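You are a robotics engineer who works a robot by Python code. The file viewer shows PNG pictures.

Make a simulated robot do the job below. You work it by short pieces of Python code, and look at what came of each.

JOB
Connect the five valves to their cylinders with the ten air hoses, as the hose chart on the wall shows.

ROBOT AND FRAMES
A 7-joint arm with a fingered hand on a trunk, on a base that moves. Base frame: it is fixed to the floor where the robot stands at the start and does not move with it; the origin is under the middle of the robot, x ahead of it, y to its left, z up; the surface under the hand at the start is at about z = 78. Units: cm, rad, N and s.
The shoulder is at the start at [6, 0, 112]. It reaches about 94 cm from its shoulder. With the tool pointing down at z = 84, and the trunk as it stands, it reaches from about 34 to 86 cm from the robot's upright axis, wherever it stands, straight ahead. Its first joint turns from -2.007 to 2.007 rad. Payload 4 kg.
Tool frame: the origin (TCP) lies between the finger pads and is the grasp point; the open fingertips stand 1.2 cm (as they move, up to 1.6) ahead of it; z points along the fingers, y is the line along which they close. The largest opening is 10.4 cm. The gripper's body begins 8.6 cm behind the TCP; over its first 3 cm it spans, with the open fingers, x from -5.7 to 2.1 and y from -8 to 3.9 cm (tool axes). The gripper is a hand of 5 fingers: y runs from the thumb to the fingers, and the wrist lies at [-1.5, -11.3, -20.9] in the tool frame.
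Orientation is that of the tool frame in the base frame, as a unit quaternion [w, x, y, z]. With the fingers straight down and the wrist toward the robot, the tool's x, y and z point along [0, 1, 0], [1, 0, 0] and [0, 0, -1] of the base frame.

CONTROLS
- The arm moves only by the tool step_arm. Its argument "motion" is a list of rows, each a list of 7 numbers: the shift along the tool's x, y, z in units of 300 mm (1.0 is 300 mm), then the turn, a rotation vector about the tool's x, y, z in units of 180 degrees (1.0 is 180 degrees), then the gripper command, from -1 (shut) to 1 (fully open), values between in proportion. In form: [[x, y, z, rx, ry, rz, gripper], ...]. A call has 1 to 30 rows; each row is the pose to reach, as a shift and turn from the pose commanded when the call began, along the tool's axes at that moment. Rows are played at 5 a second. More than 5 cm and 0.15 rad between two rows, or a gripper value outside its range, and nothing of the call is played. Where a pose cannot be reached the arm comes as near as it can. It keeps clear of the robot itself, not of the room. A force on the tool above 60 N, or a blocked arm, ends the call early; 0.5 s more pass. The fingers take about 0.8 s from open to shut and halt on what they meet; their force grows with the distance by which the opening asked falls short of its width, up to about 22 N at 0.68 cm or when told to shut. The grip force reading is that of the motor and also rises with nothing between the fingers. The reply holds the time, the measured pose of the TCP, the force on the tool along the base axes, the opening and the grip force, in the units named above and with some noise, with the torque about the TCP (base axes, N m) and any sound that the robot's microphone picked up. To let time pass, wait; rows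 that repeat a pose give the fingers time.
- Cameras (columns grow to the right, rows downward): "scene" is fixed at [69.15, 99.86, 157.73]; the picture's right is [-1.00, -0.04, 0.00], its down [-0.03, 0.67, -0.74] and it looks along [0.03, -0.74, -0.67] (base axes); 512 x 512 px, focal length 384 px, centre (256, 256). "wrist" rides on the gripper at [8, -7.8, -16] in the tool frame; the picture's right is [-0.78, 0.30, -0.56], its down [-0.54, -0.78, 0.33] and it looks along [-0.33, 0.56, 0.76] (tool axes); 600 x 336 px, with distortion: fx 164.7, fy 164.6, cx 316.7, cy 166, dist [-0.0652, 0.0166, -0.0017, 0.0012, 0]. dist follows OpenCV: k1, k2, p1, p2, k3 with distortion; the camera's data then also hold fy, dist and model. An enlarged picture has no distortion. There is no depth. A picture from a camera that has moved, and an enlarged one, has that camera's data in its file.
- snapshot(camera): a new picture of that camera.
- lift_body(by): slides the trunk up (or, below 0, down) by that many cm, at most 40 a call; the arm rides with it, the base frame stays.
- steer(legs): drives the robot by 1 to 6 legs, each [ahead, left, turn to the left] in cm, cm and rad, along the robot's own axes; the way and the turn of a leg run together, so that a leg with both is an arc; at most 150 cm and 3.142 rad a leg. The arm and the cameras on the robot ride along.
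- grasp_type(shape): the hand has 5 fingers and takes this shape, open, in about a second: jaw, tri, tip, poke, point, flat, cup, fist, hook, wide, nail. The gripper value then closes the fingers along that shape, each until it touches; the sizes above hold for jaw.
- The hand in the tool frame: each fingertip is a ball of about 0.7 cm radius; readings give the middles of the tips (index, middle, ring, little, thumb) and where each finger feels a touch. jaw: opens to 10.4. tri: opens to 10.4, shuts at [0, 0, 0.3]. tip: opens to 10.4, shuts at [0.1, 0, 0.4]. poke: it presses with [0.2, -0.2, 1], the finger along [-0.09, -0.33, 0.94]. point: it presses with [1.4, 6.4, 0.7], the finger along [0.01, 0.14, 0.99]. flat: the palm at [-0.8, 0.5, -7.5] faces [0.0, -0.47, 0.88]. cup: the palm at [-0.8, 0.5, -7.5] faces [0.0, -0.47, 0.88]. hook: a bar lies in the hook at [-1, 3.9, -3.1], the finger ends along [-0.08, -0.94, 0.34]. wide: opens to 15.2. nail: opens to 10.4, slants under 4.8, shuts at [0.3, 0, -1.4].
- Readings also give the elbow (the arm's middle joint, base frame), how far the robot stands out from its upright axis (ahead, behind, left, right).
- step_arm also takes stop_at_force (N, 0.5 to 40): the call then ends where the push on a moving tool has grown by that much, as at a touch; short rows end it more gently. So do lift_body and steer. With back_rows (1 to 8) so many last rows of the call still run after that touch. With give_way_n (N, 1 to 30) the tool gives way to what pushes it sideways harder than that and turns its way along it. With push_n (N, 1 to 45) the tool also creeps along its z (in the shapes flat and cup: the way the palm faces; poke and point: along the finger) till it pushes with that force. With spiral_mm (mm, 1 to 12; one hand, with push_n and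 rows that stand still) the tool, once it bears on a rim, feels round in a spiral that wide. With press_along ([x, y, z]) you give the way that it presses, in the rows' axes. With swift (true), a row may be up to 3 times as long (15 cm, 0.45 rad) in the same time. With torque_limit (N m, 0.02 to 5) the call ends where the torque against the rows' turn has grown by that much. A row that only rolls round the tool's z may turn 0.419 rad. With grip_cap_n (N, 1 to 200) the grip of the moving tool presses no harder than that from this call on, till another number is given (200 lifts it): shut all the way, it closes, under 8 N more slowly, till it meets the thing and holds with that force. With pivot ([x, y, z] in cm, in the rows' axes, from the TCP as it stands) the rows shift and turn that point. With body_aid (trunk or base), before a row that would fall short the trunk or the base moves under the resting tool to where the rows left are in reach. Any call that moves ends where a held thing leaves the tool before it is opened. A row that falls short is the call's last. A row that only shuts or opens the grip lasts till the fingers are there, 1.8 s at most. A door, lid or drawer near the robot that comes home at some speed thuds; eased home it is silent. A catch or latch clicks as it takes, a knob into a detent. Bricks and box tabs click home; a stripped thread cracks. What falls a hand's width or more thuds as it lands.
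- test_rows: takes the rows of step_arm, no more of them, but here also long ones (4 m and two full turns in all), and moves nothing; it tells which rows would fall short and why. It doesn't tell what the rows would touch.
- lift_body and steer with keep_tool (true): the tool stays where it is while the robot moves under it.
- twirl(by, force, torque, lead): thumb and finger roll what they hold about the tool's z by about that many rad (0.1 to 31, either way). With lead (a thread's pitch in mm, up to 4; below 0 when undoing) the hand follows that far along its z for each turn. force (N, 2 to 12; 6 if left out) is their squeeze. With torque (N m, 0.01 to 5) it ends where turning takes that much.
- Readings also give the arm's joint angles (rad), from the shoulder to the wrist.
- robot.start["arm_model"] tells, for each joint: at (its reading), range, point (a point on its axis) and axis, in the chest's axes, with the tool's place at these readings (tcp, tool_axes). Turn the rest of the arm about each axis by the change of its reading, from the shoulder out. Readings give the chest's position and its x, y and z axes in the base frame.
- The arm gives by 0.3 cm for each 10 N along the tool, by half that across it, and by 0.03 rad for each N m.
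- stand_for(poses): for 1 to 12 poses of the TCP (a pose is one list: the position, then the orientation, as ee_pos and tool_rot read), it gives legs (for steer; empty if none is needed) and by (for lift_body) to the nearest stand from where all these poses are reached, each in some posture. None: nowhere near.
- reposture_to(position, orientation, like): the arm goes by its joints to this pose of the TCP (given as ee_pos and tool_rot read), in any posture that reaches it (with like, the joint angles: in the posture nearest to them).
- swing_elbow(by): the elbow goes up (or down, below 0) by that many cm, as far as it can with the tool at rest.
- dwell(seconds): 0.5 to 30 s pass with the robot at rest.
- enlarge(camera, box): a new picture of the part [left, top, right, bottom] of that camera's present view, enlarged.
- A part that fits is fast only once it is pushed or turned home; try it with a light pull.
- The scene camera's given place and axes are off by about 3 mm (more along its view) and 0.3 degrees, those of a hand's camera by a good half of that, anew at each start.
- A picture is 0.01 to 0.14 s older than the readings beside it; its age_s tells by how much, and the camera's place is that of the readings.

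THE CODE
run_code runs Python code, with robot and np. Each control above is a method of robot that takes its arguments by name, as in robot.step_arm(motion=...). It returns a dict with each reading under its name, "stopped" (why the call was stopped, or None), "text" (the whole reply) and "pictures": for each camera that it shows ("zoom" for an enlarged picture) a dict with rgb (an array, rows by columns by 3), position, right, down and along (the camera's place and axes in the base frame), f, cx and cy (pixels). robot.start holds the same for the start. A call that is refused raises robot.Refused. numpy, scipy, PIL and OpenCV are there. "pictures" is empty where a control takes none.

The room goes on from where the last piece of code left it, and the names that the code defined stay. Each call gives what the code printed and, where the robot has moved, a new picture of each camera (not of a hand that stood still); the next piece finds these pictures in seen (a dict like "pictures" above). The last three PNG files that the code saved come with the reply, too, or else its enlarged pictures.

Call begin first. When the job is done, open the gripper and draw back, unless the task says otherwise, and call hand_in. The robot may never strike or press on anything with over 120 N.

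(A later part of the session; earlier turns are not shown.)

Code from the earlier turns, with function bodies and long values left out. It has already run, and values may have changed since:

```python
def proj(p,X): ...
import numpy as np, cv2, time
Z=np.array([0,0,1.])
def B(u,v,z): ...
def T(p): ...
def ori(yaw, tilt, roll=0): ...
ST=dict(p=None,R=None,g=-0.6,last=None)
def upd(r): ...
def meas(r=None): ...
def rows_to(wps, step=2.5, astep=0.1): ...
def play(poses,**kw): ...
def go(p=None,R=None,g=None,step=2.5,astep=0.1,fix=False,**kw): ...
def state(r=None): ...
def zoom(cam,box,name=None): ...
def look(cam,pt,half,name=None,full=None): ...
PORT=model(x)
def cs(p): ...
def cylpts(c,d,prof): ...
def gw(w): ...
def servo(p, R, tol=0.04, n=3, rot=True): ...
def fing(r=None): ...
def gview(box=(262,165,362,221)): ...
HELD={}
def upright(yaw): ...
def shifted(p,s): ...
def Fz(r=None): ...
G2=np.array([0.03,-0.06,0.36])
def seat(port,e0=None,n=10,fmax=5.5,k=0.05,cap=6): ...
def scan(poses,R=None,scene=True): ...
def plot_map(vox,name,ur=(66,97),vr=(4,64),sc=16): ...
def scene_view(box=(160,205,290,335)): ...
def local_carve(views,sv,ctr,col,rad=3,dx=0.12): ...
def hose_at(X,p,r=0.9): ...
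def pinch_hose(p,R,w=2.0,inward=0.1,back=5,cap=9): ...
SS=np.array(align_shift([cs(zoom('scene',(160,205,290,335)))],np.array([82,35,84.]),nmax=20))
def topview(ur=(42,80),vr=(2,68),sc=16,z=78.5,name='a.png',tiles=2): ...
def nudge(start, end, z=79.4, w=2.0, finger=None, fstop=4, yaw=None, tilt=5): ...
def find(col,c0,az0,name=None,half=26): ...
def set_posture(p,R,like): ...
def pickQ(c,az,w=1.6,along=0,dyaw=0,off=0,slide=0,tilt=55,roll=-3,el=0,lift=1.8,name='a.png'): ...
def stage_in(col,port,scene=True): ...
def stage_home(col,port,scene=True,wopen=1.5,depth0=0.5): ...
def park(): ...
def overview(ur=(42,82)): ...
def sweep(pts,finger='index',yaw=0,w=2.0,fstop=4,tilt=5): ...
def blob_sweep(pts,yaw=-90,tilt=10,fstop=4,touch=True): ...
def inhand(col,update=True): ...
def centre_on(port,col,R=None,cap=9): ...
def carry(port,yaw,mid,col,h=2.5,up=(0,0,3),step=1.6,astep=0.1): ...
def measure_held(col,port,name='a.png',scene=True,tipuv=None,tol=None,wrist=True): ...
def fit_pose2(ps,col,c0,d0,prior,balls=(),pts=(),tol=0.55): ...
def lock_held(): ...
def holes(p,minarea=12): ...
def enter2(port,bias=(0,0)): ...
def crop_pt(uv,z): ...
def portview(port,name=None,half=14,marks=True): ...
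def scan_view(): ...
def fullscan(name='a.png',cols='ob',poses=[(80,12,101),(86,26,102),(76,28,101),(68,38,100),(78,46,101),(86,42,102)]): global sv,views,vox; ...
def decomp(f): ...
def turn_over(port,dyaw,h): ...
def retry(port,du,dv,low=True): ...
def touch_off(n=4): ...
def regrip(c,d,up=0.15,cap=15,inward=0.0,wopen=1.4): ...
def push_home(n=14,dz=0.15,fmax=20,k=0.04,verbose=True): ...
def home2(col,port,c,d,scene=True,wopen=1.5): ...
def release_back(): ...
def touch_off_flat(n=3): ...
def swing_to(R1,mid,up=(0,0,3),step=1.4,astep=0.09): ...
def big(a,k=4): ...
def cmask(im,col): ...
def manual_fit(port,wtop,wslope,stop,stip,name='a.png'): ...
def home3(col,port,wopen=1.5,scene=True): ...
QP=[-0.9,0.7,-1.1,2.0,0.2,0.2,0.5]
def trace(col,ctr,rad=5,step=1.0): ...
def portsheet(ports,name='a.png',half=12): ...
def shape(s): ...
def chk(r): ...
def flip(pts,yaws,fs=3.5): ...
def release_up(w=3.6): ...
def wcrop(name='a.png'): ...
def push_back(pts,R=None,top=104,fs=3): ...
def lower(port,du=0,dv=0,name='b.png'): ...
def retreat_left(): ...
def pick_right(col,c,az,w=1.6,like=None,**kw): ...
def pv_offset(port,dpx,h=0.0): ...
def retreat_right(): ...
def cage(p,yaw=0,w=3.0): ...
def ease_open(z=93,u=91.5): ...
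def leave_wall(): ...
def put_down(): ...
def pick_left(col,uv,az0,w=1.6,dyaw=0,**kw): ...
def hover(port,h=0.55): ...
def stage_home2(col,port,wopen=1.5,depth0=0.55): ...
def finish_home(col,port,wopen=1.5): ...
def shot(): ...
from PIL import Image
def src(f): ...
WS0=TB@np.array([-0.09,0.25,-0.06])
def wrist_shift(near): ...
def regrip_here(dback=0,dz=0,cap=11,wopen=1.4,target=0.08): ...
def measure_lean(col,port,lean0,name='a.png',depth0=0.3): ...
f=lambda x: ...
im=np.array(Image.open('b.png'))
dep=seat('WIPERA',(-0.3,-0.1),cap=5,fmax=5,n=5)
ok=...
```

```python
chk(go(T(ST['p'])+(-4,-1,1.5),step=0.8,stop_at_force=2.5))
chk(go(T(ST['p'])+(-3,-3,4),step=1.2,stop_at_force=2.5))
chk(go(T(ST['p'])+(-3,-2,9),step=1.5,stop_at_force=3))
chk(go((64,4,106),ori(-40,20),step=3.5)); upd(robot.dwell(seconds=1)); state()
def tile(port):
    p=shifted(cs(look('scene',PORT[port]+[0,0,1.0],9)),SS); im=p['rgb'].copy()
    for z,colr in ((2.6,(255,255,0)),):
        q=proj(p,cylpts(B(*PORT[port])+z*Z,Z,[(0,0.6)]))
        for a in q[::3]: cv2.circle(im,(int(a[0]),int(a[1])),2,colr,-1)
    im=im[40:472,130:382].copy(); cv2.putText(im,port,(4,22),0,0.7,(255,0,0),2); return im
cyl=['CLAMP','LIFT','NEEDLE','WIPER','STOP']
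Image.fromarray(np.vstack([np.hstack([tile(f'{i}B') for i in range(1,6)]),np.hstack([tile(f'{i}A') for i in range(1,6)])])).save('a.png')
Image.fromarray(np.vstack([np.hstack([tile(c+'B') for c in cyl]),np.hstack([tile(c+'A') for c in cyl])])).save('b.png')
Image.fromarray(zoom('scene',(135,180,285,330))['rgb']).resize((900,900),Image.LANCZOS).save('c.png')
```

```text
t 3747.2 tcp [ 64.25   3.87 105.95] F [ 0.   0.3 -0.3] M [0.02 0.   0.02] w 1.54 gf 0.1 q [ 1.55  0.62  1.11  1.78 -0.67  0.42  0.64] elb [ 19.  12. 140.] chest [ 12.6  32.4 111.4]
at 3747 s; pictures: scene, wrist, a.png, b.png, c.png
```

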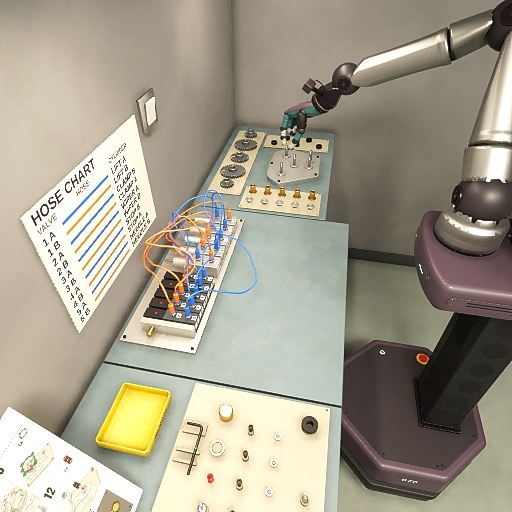

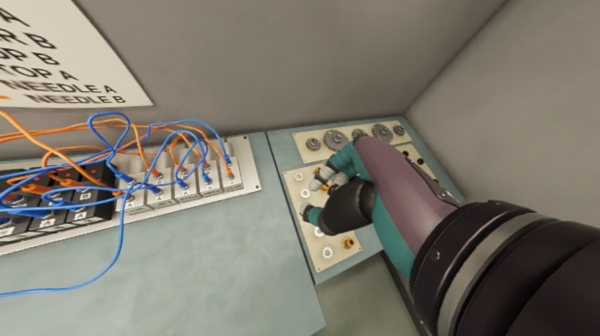

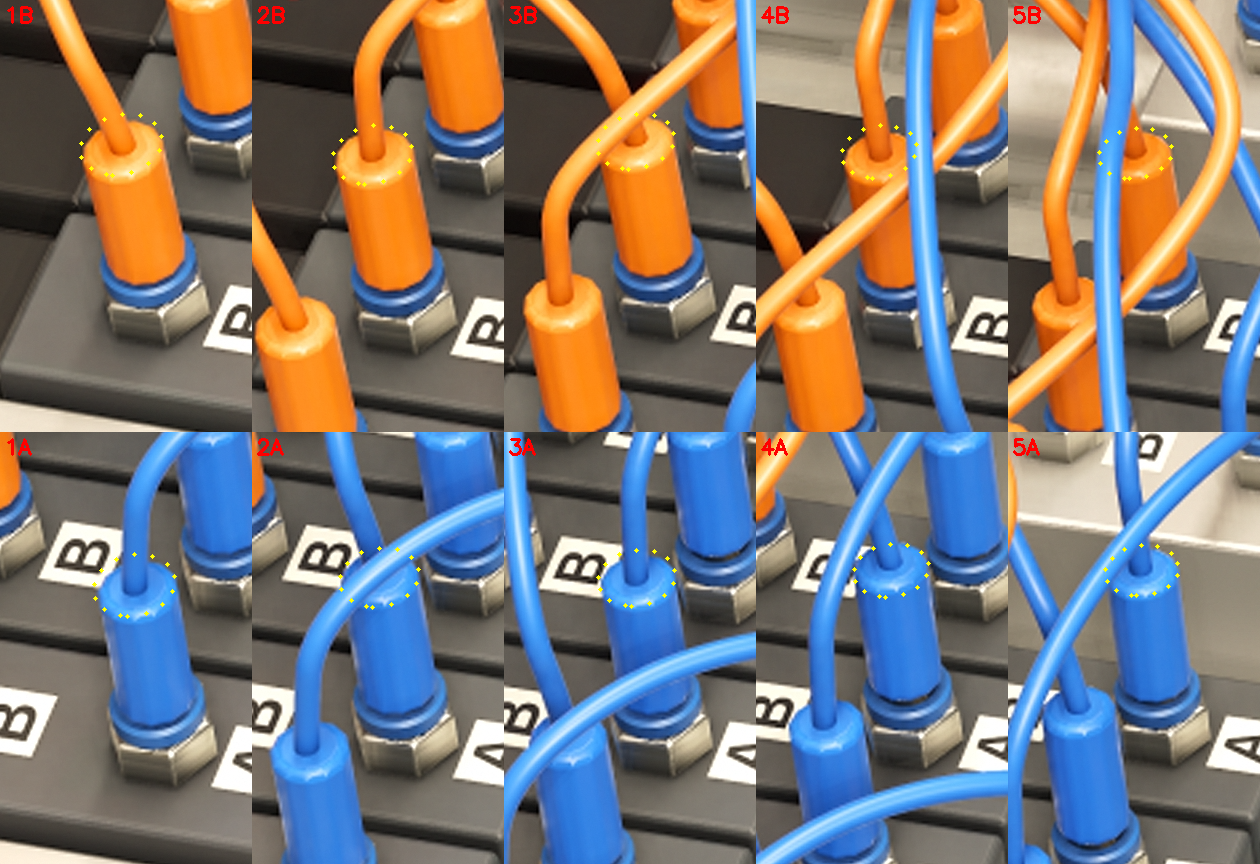

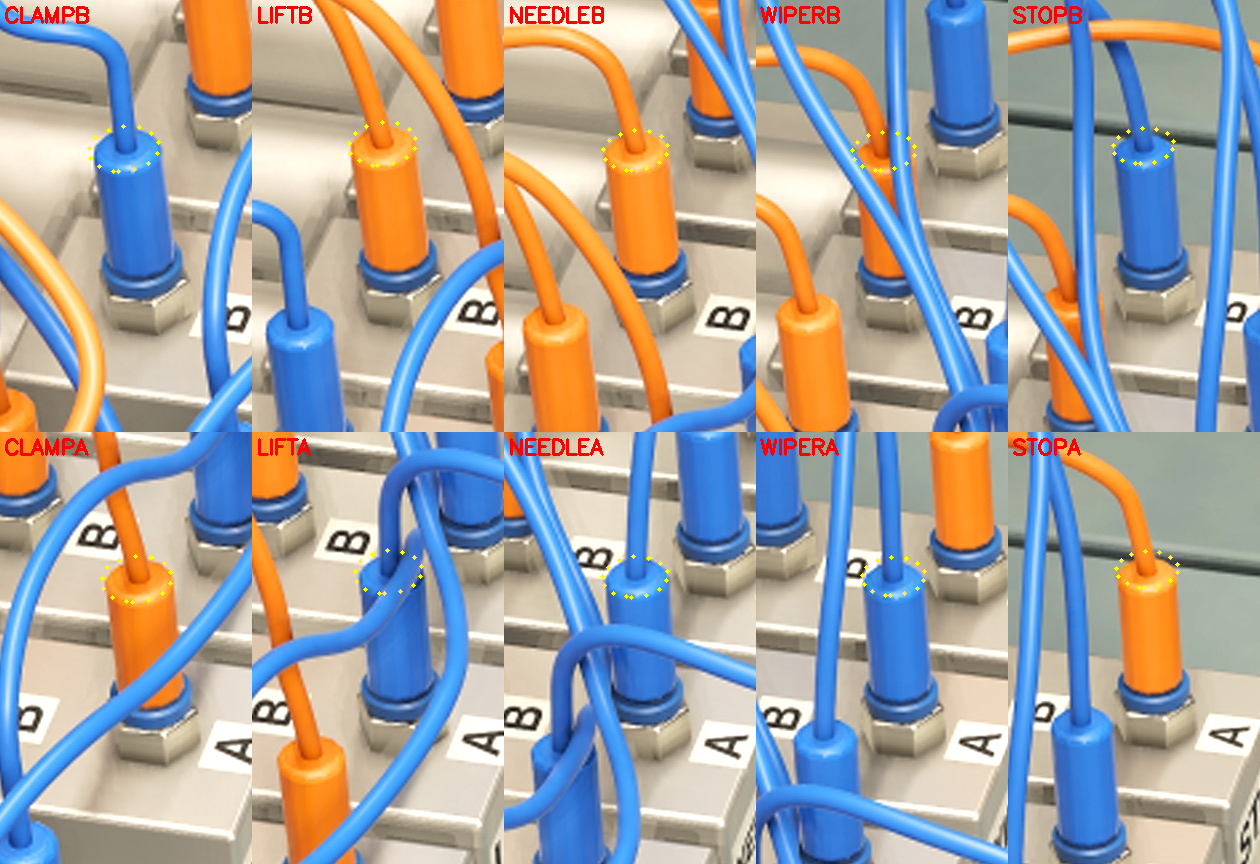

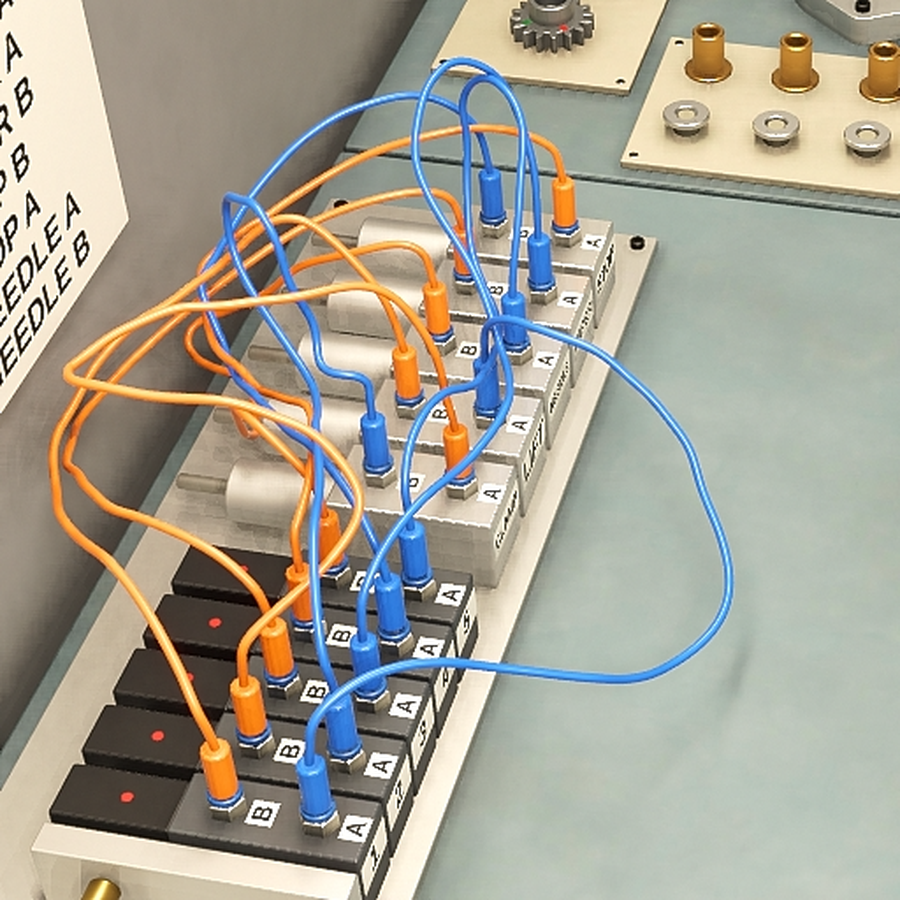

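```python
set_posture((62,10,112),ori(-40,20),QP)
fullscan(cols='bo',poses=[(72,24,107),(62,34,103),(62,48,103),(72,54,106),(78,42,109),(68,42,104)])
```

```text
at 3769 s; pictures: scene, wrist, a.png, b.png
```

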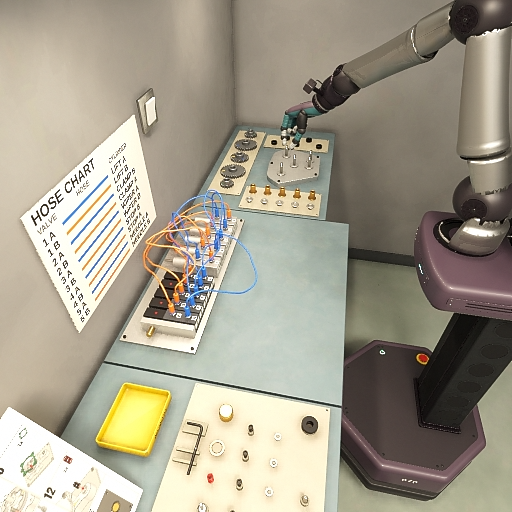

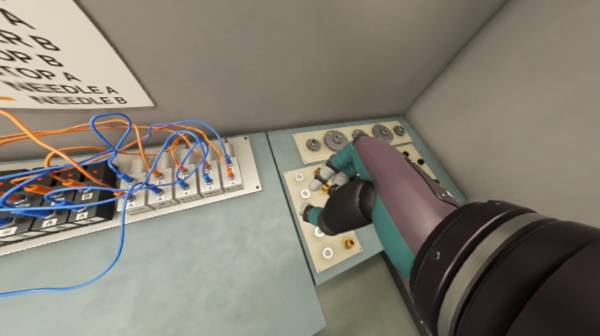

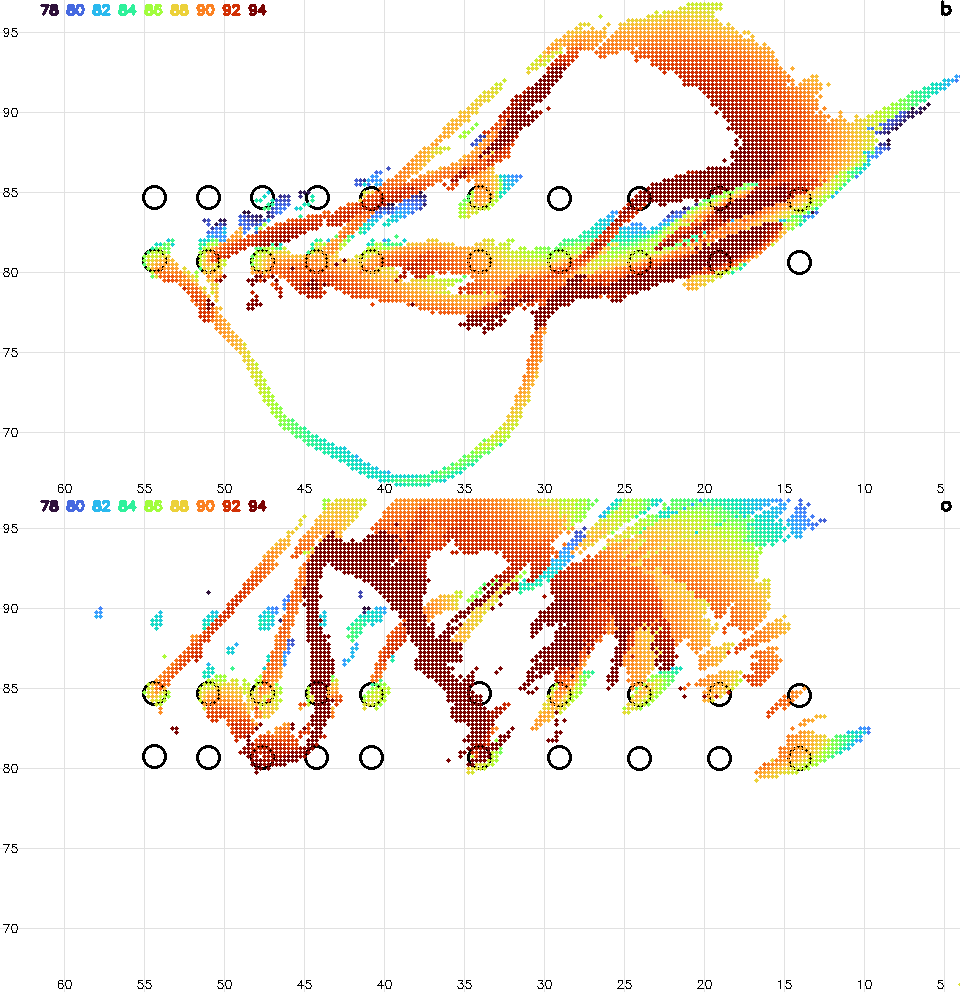

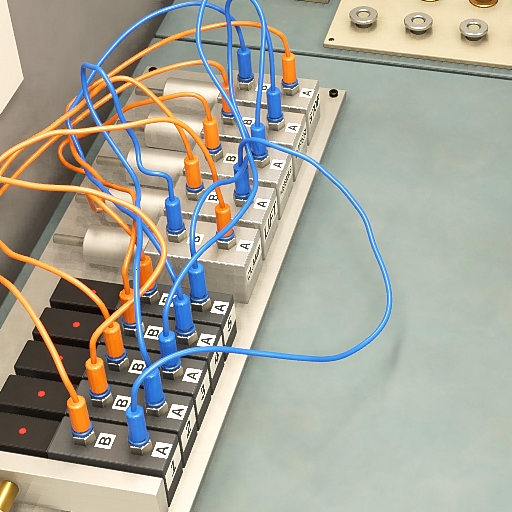

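```python
HELD['d']=np.array([-0.573,0,0.82]); HELD['d']/=np.linalg.norm(HELD['d'])
def approach(port,yaw=-87,wopen=1.4,dz=0.35):
    R=upright(yaw); HELD['s']=WS0.copy()
    t=B(*(PORT[port]+[0,0,1.35+dz]))-HELD['s']-R@G2; tt=T(t)
    chk(go((66,tt[1]-6,104),ori(-60,25),gw(wopen),step=3.5))
    chk(go((72,tt[1],97),R,step=2.0,stop_at_force=3))
    chk(go((76,tt[1],tt[2]+1.2),step=1.2,stop_at_force=2.5))
    chk(go((77.5,tt[1],tt[2]),step=0.6,stop_at_force=2.5))
    servo(B(77.5,tt[1],tt[2]),R,tol=0.08,n=3,rot=False)
    return t,R
t4,R4=approach('4A'); state()
Image.fromarray(gview()['rgb']).save('a.png'); Image.fromarray(look('scene',PORT['4A']+[-1,0,2],26)['rgb']).save('b.png')
```

```text
t 3784.8 tcp [77.49 43.89 86.32] F [0.4 0.7 0.9] M [-0.01 -0.02  0.  ] w 1.54 gf 0.1 q [-1.14  1.43 -1.16  1.51  0.55  0.57  2.01] elb [ 33.  64. 116.] chest [ 12.6  32.6 111.3]
at 3785 s; pictures: scene, wrist, a.png, b.png
```

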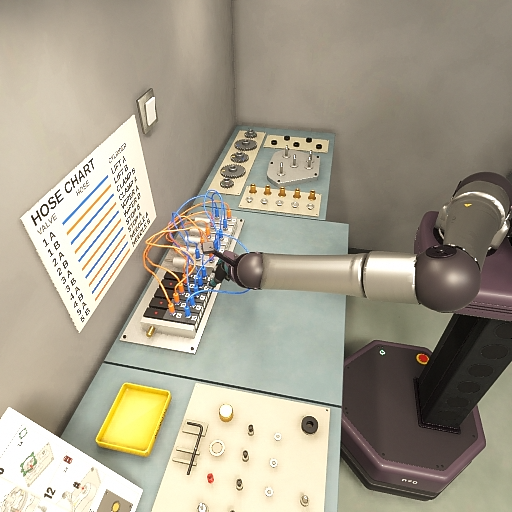

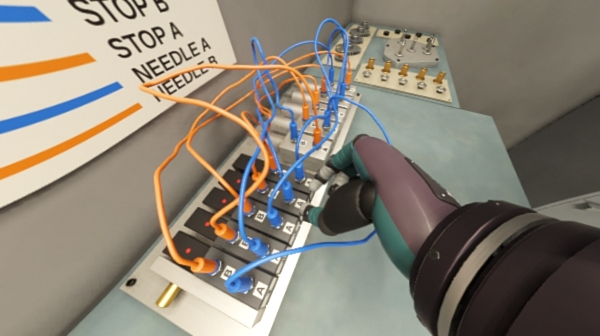

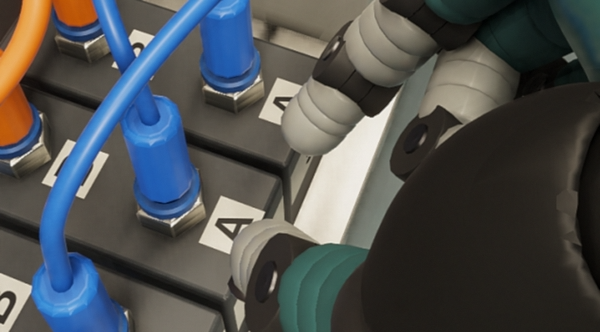

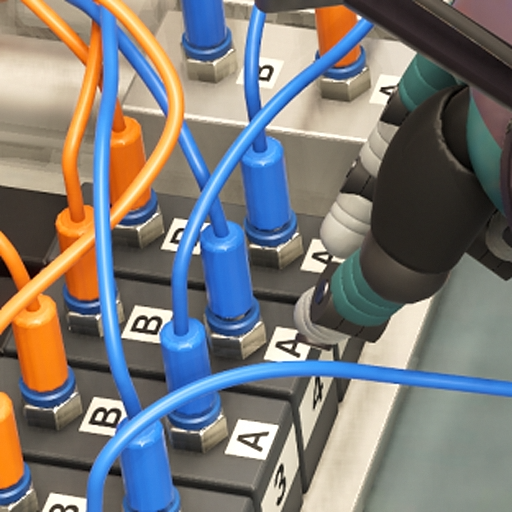

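```python
mp,mR=meas()
r=play(rows_to([(ST['p']+t4-mp,ST['R'],gw(1.4))],0.35),stop_at_force=2.5)
print(servo(t4,mR,tol=0.08,n=3,rot=False),Fz().round(1))
Image.fromarray(gview()['rgb']).save('a.png')
ok=regrip_here(0,0,cap=11,wopen=1.35); print(ok)
if ok:
    log=push_home(n=8,fmax=15)
    play([(ST['p']+min(0.055*Fz()[2],0.7)*Z,ST['R'],-1)]*2,grip_cap_n=8)
play([(ST['p'],ST['R'],gw(1.35))]*3)
chk(go(T(ST['p'])+(-2.8,0,0.5),step=0.6,stop_at_force=2.5))
Image.fromarray(np.hstack([tile('3A'),tile('4A'),tile('5A')])).save('b.png')
```

```text
[-0.014 -0.026 -0.015] [-1.3  0.4  1.1]
  touch normals [0.05 0.03] gf 3.7 w 0.27
  w 0.27 gf 10.7 idx [0.05, 0.79, 0.43] thb [-0.06, -1.35, 0.43] touch [[0.05, 0.38, 0.36], None, None, None, [-0.02, -0.73, 0.43]]
True
   [80.36 43.87 86.32] tips [80.58 44.08 85.99] F [-0.   0.9  3. ] 0.28 11.1 []
   [80.43 43.77 86.3 ] tips [80.65 44.03 86.01] F [-1.   0.3  5.1] 0.28 11.3 []
   [80.42 43.78 86.27] tips [80.68 43.97 85.98] F [-0.8  0.3  7. ] 0.28 10.9 []
   [80.4  43.85 86.25] tips [80.65 44.05 85.96] F [-0.7 -0.4  9. ] 0.29 11.1 []
   [80.32 43.94 86.02] tips [80.57 44.14 85.73] F [-0.5 -0.7 10.5] 0.33 11.3 []
   [80.3  43.93 85.97] tips [80.58 44.06 85.73] F [-0.8 -0.4 12.9] 0.32 11.3 []
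   [80.37 43.98 85.85] tips [80.72 44.14 85.63] F [-0.3  0.1 13.8] 0.33 11.1 []
   [80.06 43.88 85.85] tips [80.47 44.07 85.66] F [-0.6  0.  14.1] 0.32 11.4 []
at 3802 s; pictures: scene, wrist, a.png, b.png
```

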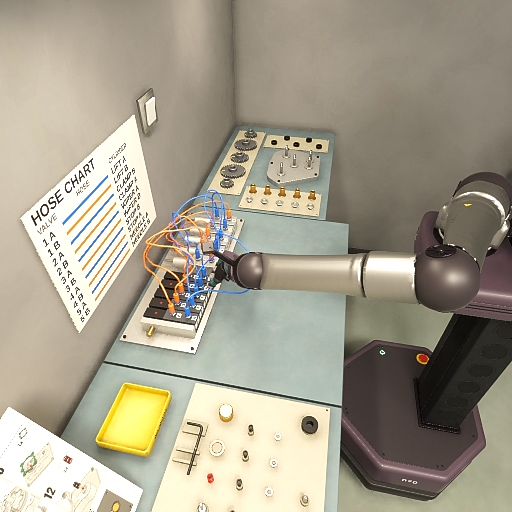

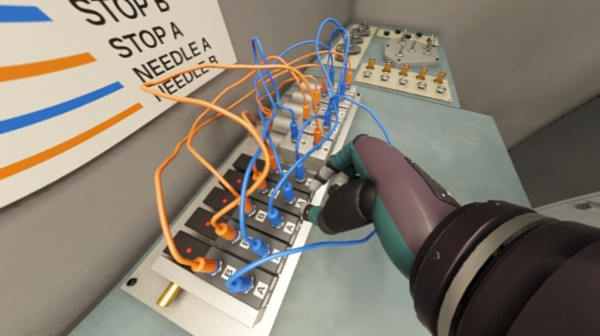

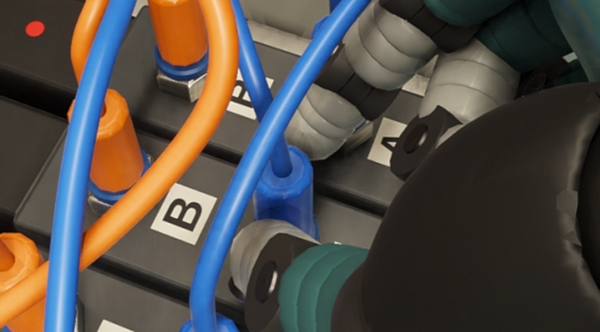

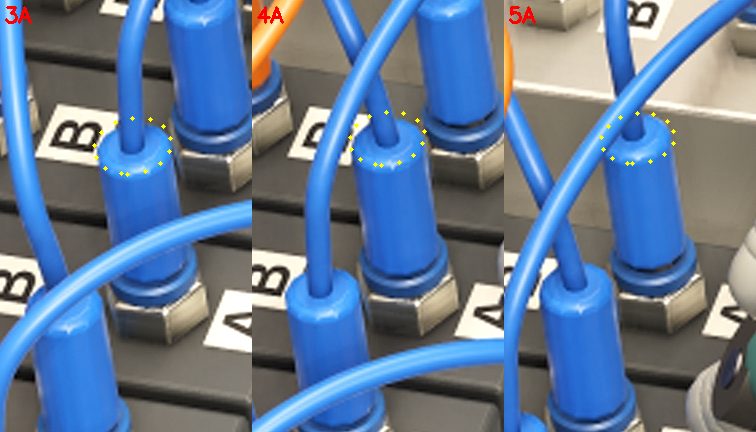

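```python
def repush(port,t,wopen=1.35):
    mp,mR=meas()
    r=play(rows_to([(ST['p']+t-mp,ST['R'],gw(wopen))],0.35),stop_at_force=2.5)
    if r['stopped']: return False
    print(servo(t,mR,tol=0.08,n=3,rot=False),Fz().round(1))
    Image.fromarray(gview()['rgb']).save('a.png')
    ok=regrip_here(0,0,cap=11,wopen=wopen); print(ok)
    if ok:
        log=push_home(n=8,fmax=13)
        play([(ST['p']+min(0.055*Fz()[2],0.7)*Z,ST['R'],-1)]*2,grip_cap_n=8)
    play([(ST['p'],ST['R'],gw(wopen))]*3)
    chk(go(T(ST['p'])+(-2.8,0,0.5),step=0.6,stop_at_force=2.5))
    return ok
t5=B(*(PORT['5A']+[0,0,1.7]))-WS0-R4@G2; tt=T(t5)
chk(go((75.5,T(ST['p'])[1],86.8),R4,step=0.8,stop_at_force=2.5))
chk(go((75.5,tt[1],86.5),step=0.8,stop_at_force=2.5))
chk(go((77.5,tt[1],tt[2]),step=0.6,stop_at_force=2.5)); servo(B(77.5,tt[1],tt[2]),R4,tol=0.08,n=3,rot=False)
Image.fromarray(gview()['rgb']).save('a.png'); Image.fromarray(look('scene',PORT['5A']+[-1,0,2],26)['rgb']).save('b.png')
```

```text
at 3809 s; pictures: scene, wrist, a.png, b.png
```

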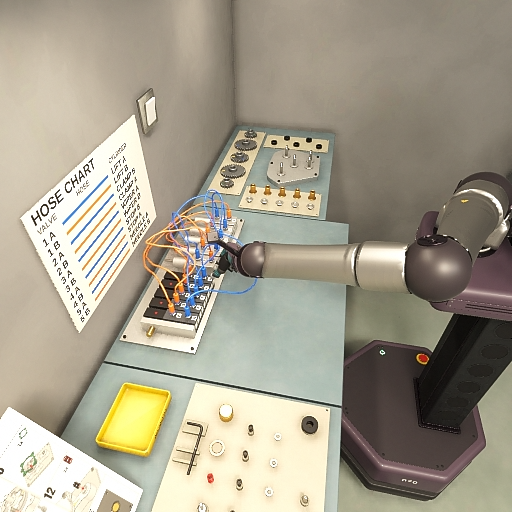

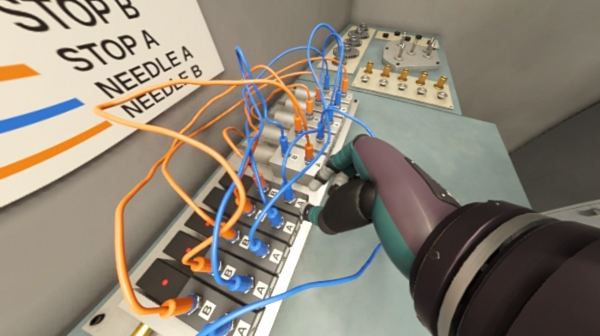

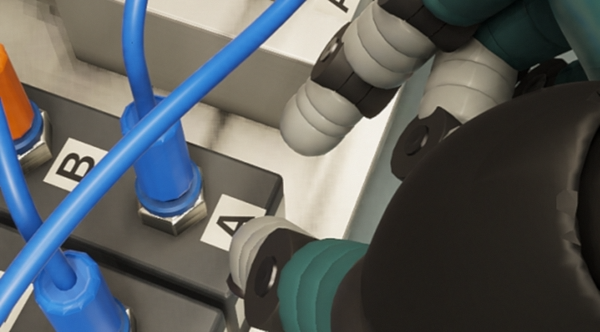

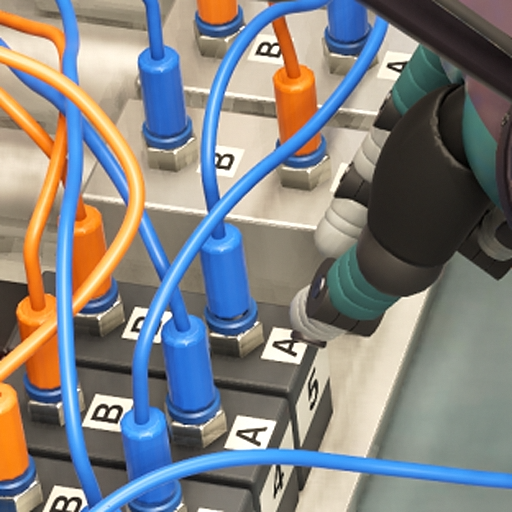

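```python
ok=repush('5A',t5); state()
Image.fromarray(np.hstack([tile('3A'),tile('4A'),tile('5A')])).save('b.png')
Image.fromarray(zoom('scene',(160,215,280,335))['rgb']).save('c.png')
```

```text
[0.07  0.013 0.025] [-0.5 -0.3 -0.6]
  touch normals [-0.06  0.17] gf 3.8 w 0.0
  w 0.0 gf 10.8 idx [0.05, 0.63, 0.47] thb [-0.14, -1.4, 0.39] touch [[0.03, 0.21, 0.54], None, None, None, [-0.01, -0.94, 0.41]]
True
   [80.41 40.3  86.41] tips [80.68 40.73 86.  ] F [-1.  -2.2  4.8] 0.0 10.4 []
   [80.4  40.39 86.41] tips [80.74 40.89 86.02] F [-1.1 -0.9  7.4] 0.0 11.1 []
   [80.44 40.26 86.17] tips [80.76 40.75 85.86] F [-1.2 -0.3  9.7] 0.0 10.7 []
   [80.32 40.39 86.22] tips [80.69 40.89 85.95] F [-0.8  0.2 11.2] 0.0 10.9 []
   [80.28 40.39 86.2 ] tips [80.68 40.86 85.91] F [ 0.1  0.4 11.6] 0.0 11.2 []
   [80.18 40.25 86.  ] tips [80.58 40.72 85.71] F [ 0.7 -0.6 14.7] 0.0 11.1 []
t 3825.6 tcp [77.36 40.23 86.63] F [-0.8 -1.1 -0.8] M [0.01 0.01 0.03] w 1.6 gf 0.2 q [-1.1   1.39 -1.14  1.58  0.55  0.49  1.95] elb [ 34.  63. 118.] chest [ 12.7  32.6 111.2]
at 3826 s; pictures: scene, wrist, a.png, b.png, c.png
```

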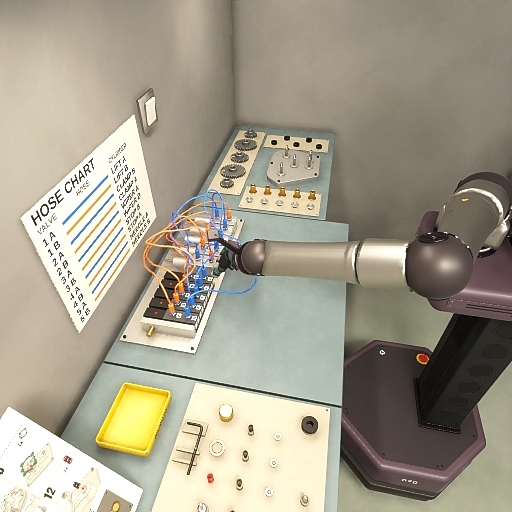

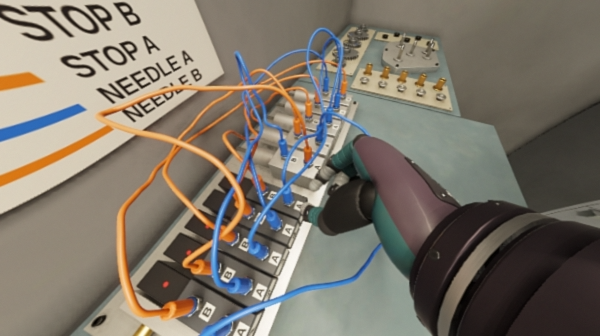

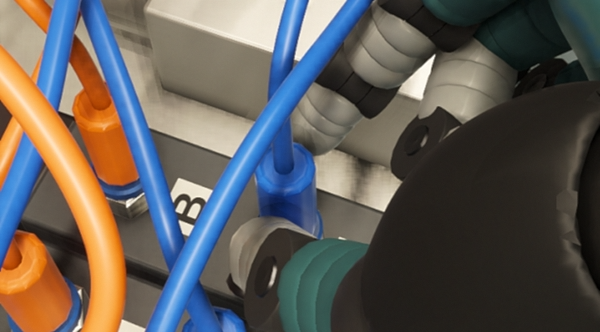

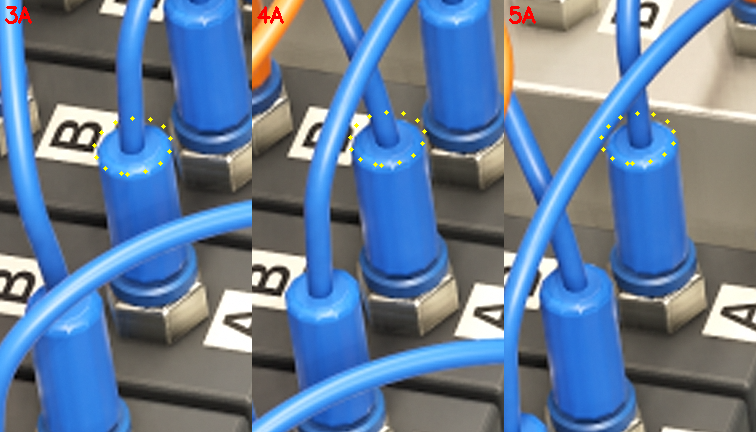

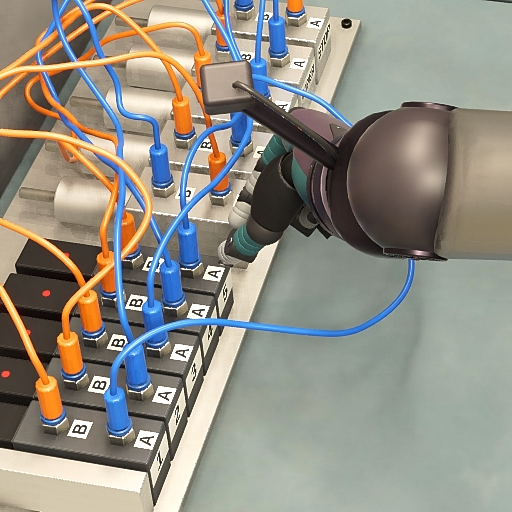

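```python
chk(go((75,40.5,88),step=0.8,stop_at_force=2.5))
chk(go((73,40.5,99),step=1.2,stop_at_force=2.5))
RN=upright(-80); tN=B(*(PORT['NEEDLEA']+[0,0,1.7]))-WS0-RN@G2; tt=T(tN)
chk(go((70,20,101),RN,step=2.5,stop_at_force=3))
chk(go((73,21,89),step=1.2,stop_at_force=2.5))
chk(go((76,tt[1]-0.5,tt[2]+0.6),step=0.8,stop_at_force=2.5))
chk(go((77.5,tt[1]-0.4,tt[2]),step=0.6,stop_at_force=2.5)); servo(B(77.5,tt[1]-0.4,tt[2]),RN,tol=0.08,n=3,rot=False); state()
Image.fromarray(gview()['rgb']).save('a.png'); Image.fromarray(look('scene',PORT['NEEDLEA']+[-1,0,2],26)['rgb']).save('b.png')
```

```text
t 3851.9 tcp [77.5  23.13 86.24] F [0.5 0.2 0.8] M [ 0.01  0.01 -0.01] w 1.6 gf 0.0 q [-0.6   1.12 -0.82  1.75  0.51 -0.05  1.44] elb [ 45.  50. 127.] chest [ 12.8  32.6 111.3]
at 3852 s; pictures: scene, wrist, a.png, b.png
```

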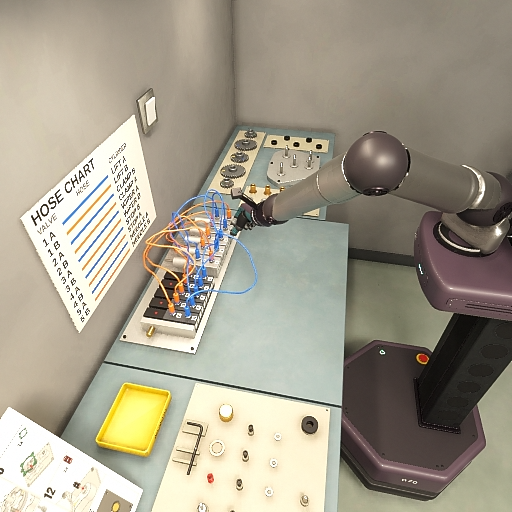

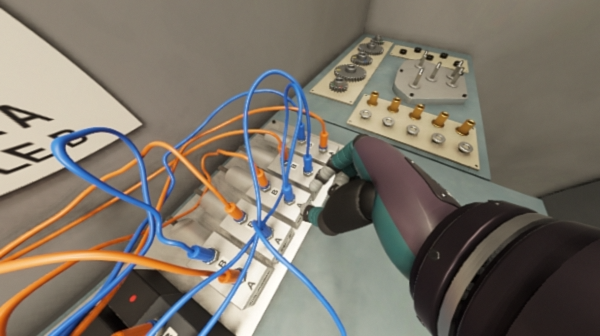

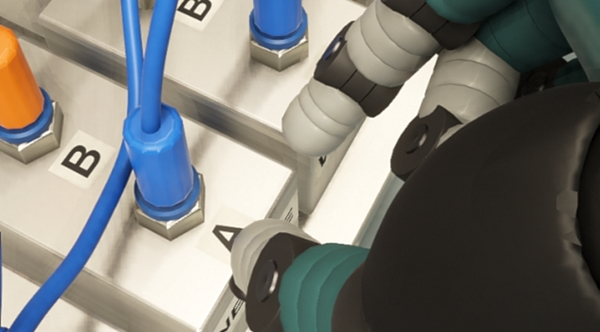

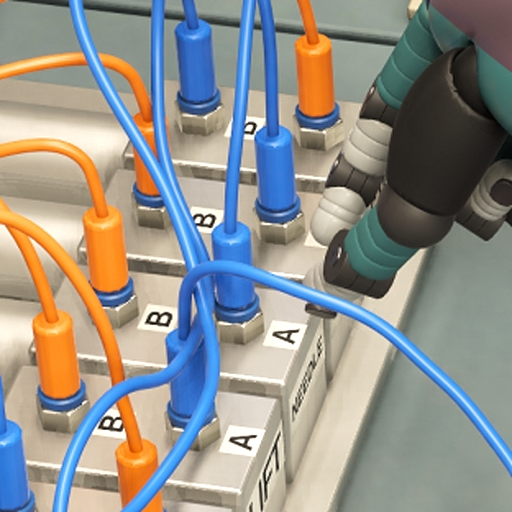

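```python
ok=repush('NEEDLEA',tN); state()
Image.fromarray(np.hstack([tile('LIFTA'),tile('NEEDLEA'),tile('WIPERA')])).save('b.png')
Image.fromarray(gview()['rgb']).save('c.png')
```

```text
[-0.101  0.118 -0.067] [-0.6 -0.2 -0.4]
  touch normals [-0.09 -0.33] gf 3.9 w 0.32
  touch normals [0.03 0.13] gf 3.8 w 0.58
  w 0.31 gf 4.8 idx [0.13, 0.73, 0.44] thb [-0.18, -1.39, 0.29] touch [[0.33, 0.39, 0.5], None, None, None, [0.01, -0.75, 0.4]]
  w 0.79 gf 11.3 idx [0.12, 0.97, 0.32] thb [0.0, -1.12, 0.29] touch [[0.2, 0.64, 0.43], None, None, None, [0.09, -0.6, 0.39]]
True
   [80.28 23.67 86.14] tips [80.49 23.78 85.92] F [0.  0.9 2. ] 0.78 10.5 []
   [80.27 23.72 86.09] tips [80.47 23.74 85.81] F [-0.2  0.5  4.6] 0.79 11.0 []
   [80.11 23.76 86.05] tips [80.42 23.87 85.82] F [-1.1  0.3  6.8] 0.69 11.5 []
   [80.16 23.75 86.11] tips [80.47 23.86 85.88] F [-0.8  0.8  8.8] 0.69 10.8 []
   [80.04 23.78 85.98] tips [80.36 23.89 85.75] F [-1.4  0.9 10.8] 0.69 10.7 []
   [80.09 23.84 85.79] tips [80.42 23.88 85.57] F [-0.5 -0.3 10.4] 0.68 10.9 []
   [80.   23.77 85.64] tips [80.33 23.8  85.42] F [-1.1 -0.2 10.3] 0.66 10.9 []
   [79.83 23.79 85.55] tips [80.22 23.84 85.37] F [-1.6 -0.3 10.9] 0.65 10.3 []
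t 3879.5 tcp [77.12 24.1  86.09] F [-0.1  0.1 -0.1] M [-0.03 -0.01 -0.04] w 1.56 gf 0.2 q [-0.63  1.12 -0.83  1.77  0.54 -0.05  1.44] elb [ 44.  51. 126.] chest [ 12.7  32.5 111.3]
at 3880 s; pictures: scene, wrist, a.png, b.png, c.png
```

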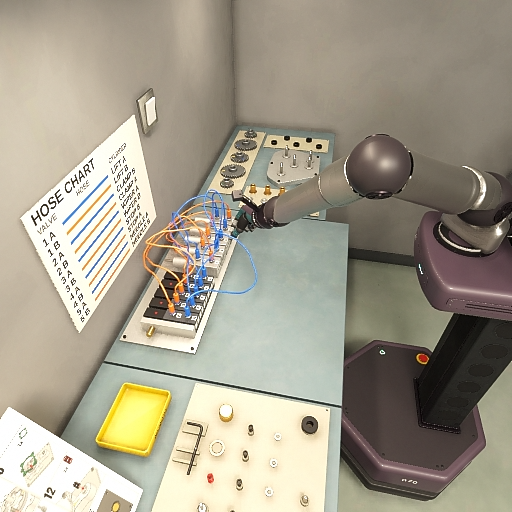

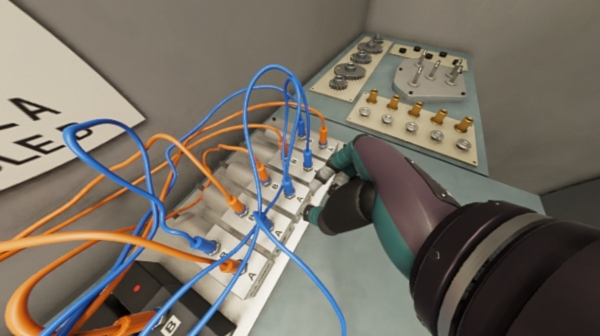

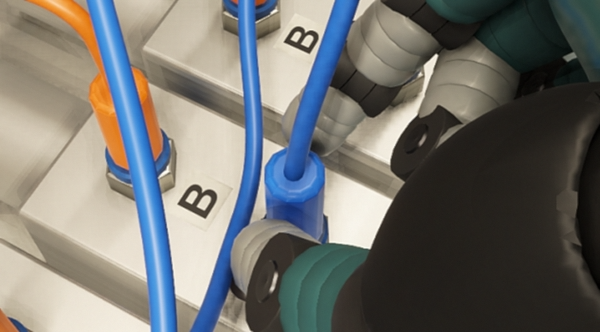

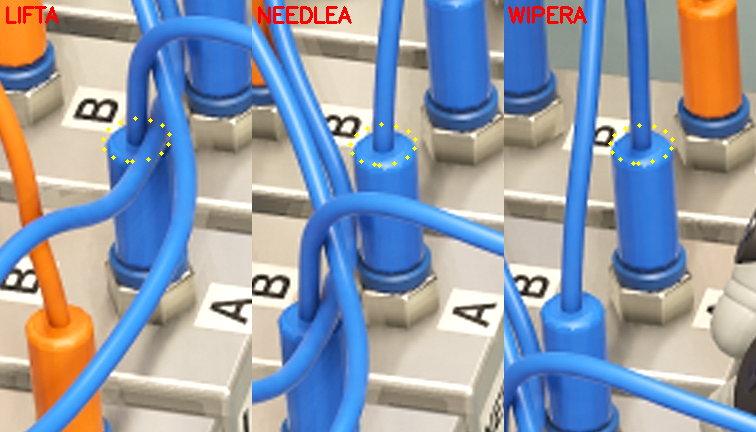

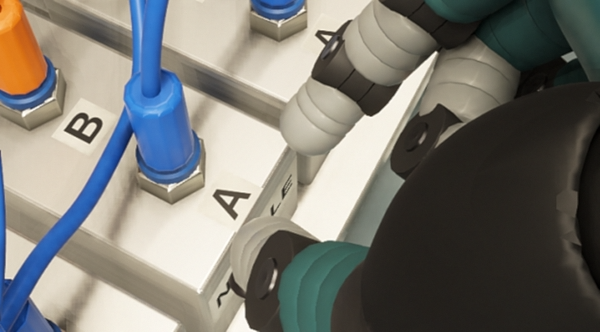

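```python
chk(go(T(ST['p'])+(-3,-2.5,1.5),step=0.8,stop_at_force=2.5))
chk(go(T(ST['p'])+(-3,-4,4),step=1.2,stop_at_force=2.5))
chk(go(T(ST['p'])+(-3,-2,10),step=1.5,stop_at_force=3))
chk(go((62,12,110),ori(-40,20),step=3.5))
set_posture((60,12,112),ori(-40,20),QP)
chk(go((58,30,112),ori(-40,20),1.0,step=3.0)); upd(robot.dwell(seconds=2)); state()
Image.fromarray(zoom('wrist',(0,0,330,260))['rgb']).resize((1200,672),Image.LANCZOS).save('c.png')
chk(go((58,2,110),step=3.5)); upd(robot.dwell(seconds=2))
s0=robot.start['pictures']['scene']['rgb']; s1=robot.snapshot(camera='scene')['pictures']['scene']['rgb']
Image.fromarray(np.hstack([s0,s1])).resize((1536,768),Image.LANCZOS).save('a.png')
ch=zoom('scene',(15,110,170,340))['rgb']; pn=zoom('scene',(135,180,285,330))['rgb']
Image.fromarray(np.hstack([ch,pn])).resize((1536,768),Image.LANCZOS).save('b.png')
```

```text
t 3899.0 tcp [ 58.04  29.86 111.63] F [0.2 0.1 0. ] M [ 0.03 -0.01  0.03] w 9.22 gf 0.1 q [-0.06 -0.18 -0.12  2.19 -0.38  0.45  1.04] elb [ 12.  32. 146.] chest [ 12.5  32.4 111.4]
at 3905 s; pictures: scene, wrist, c.png, a.png, b.png
```

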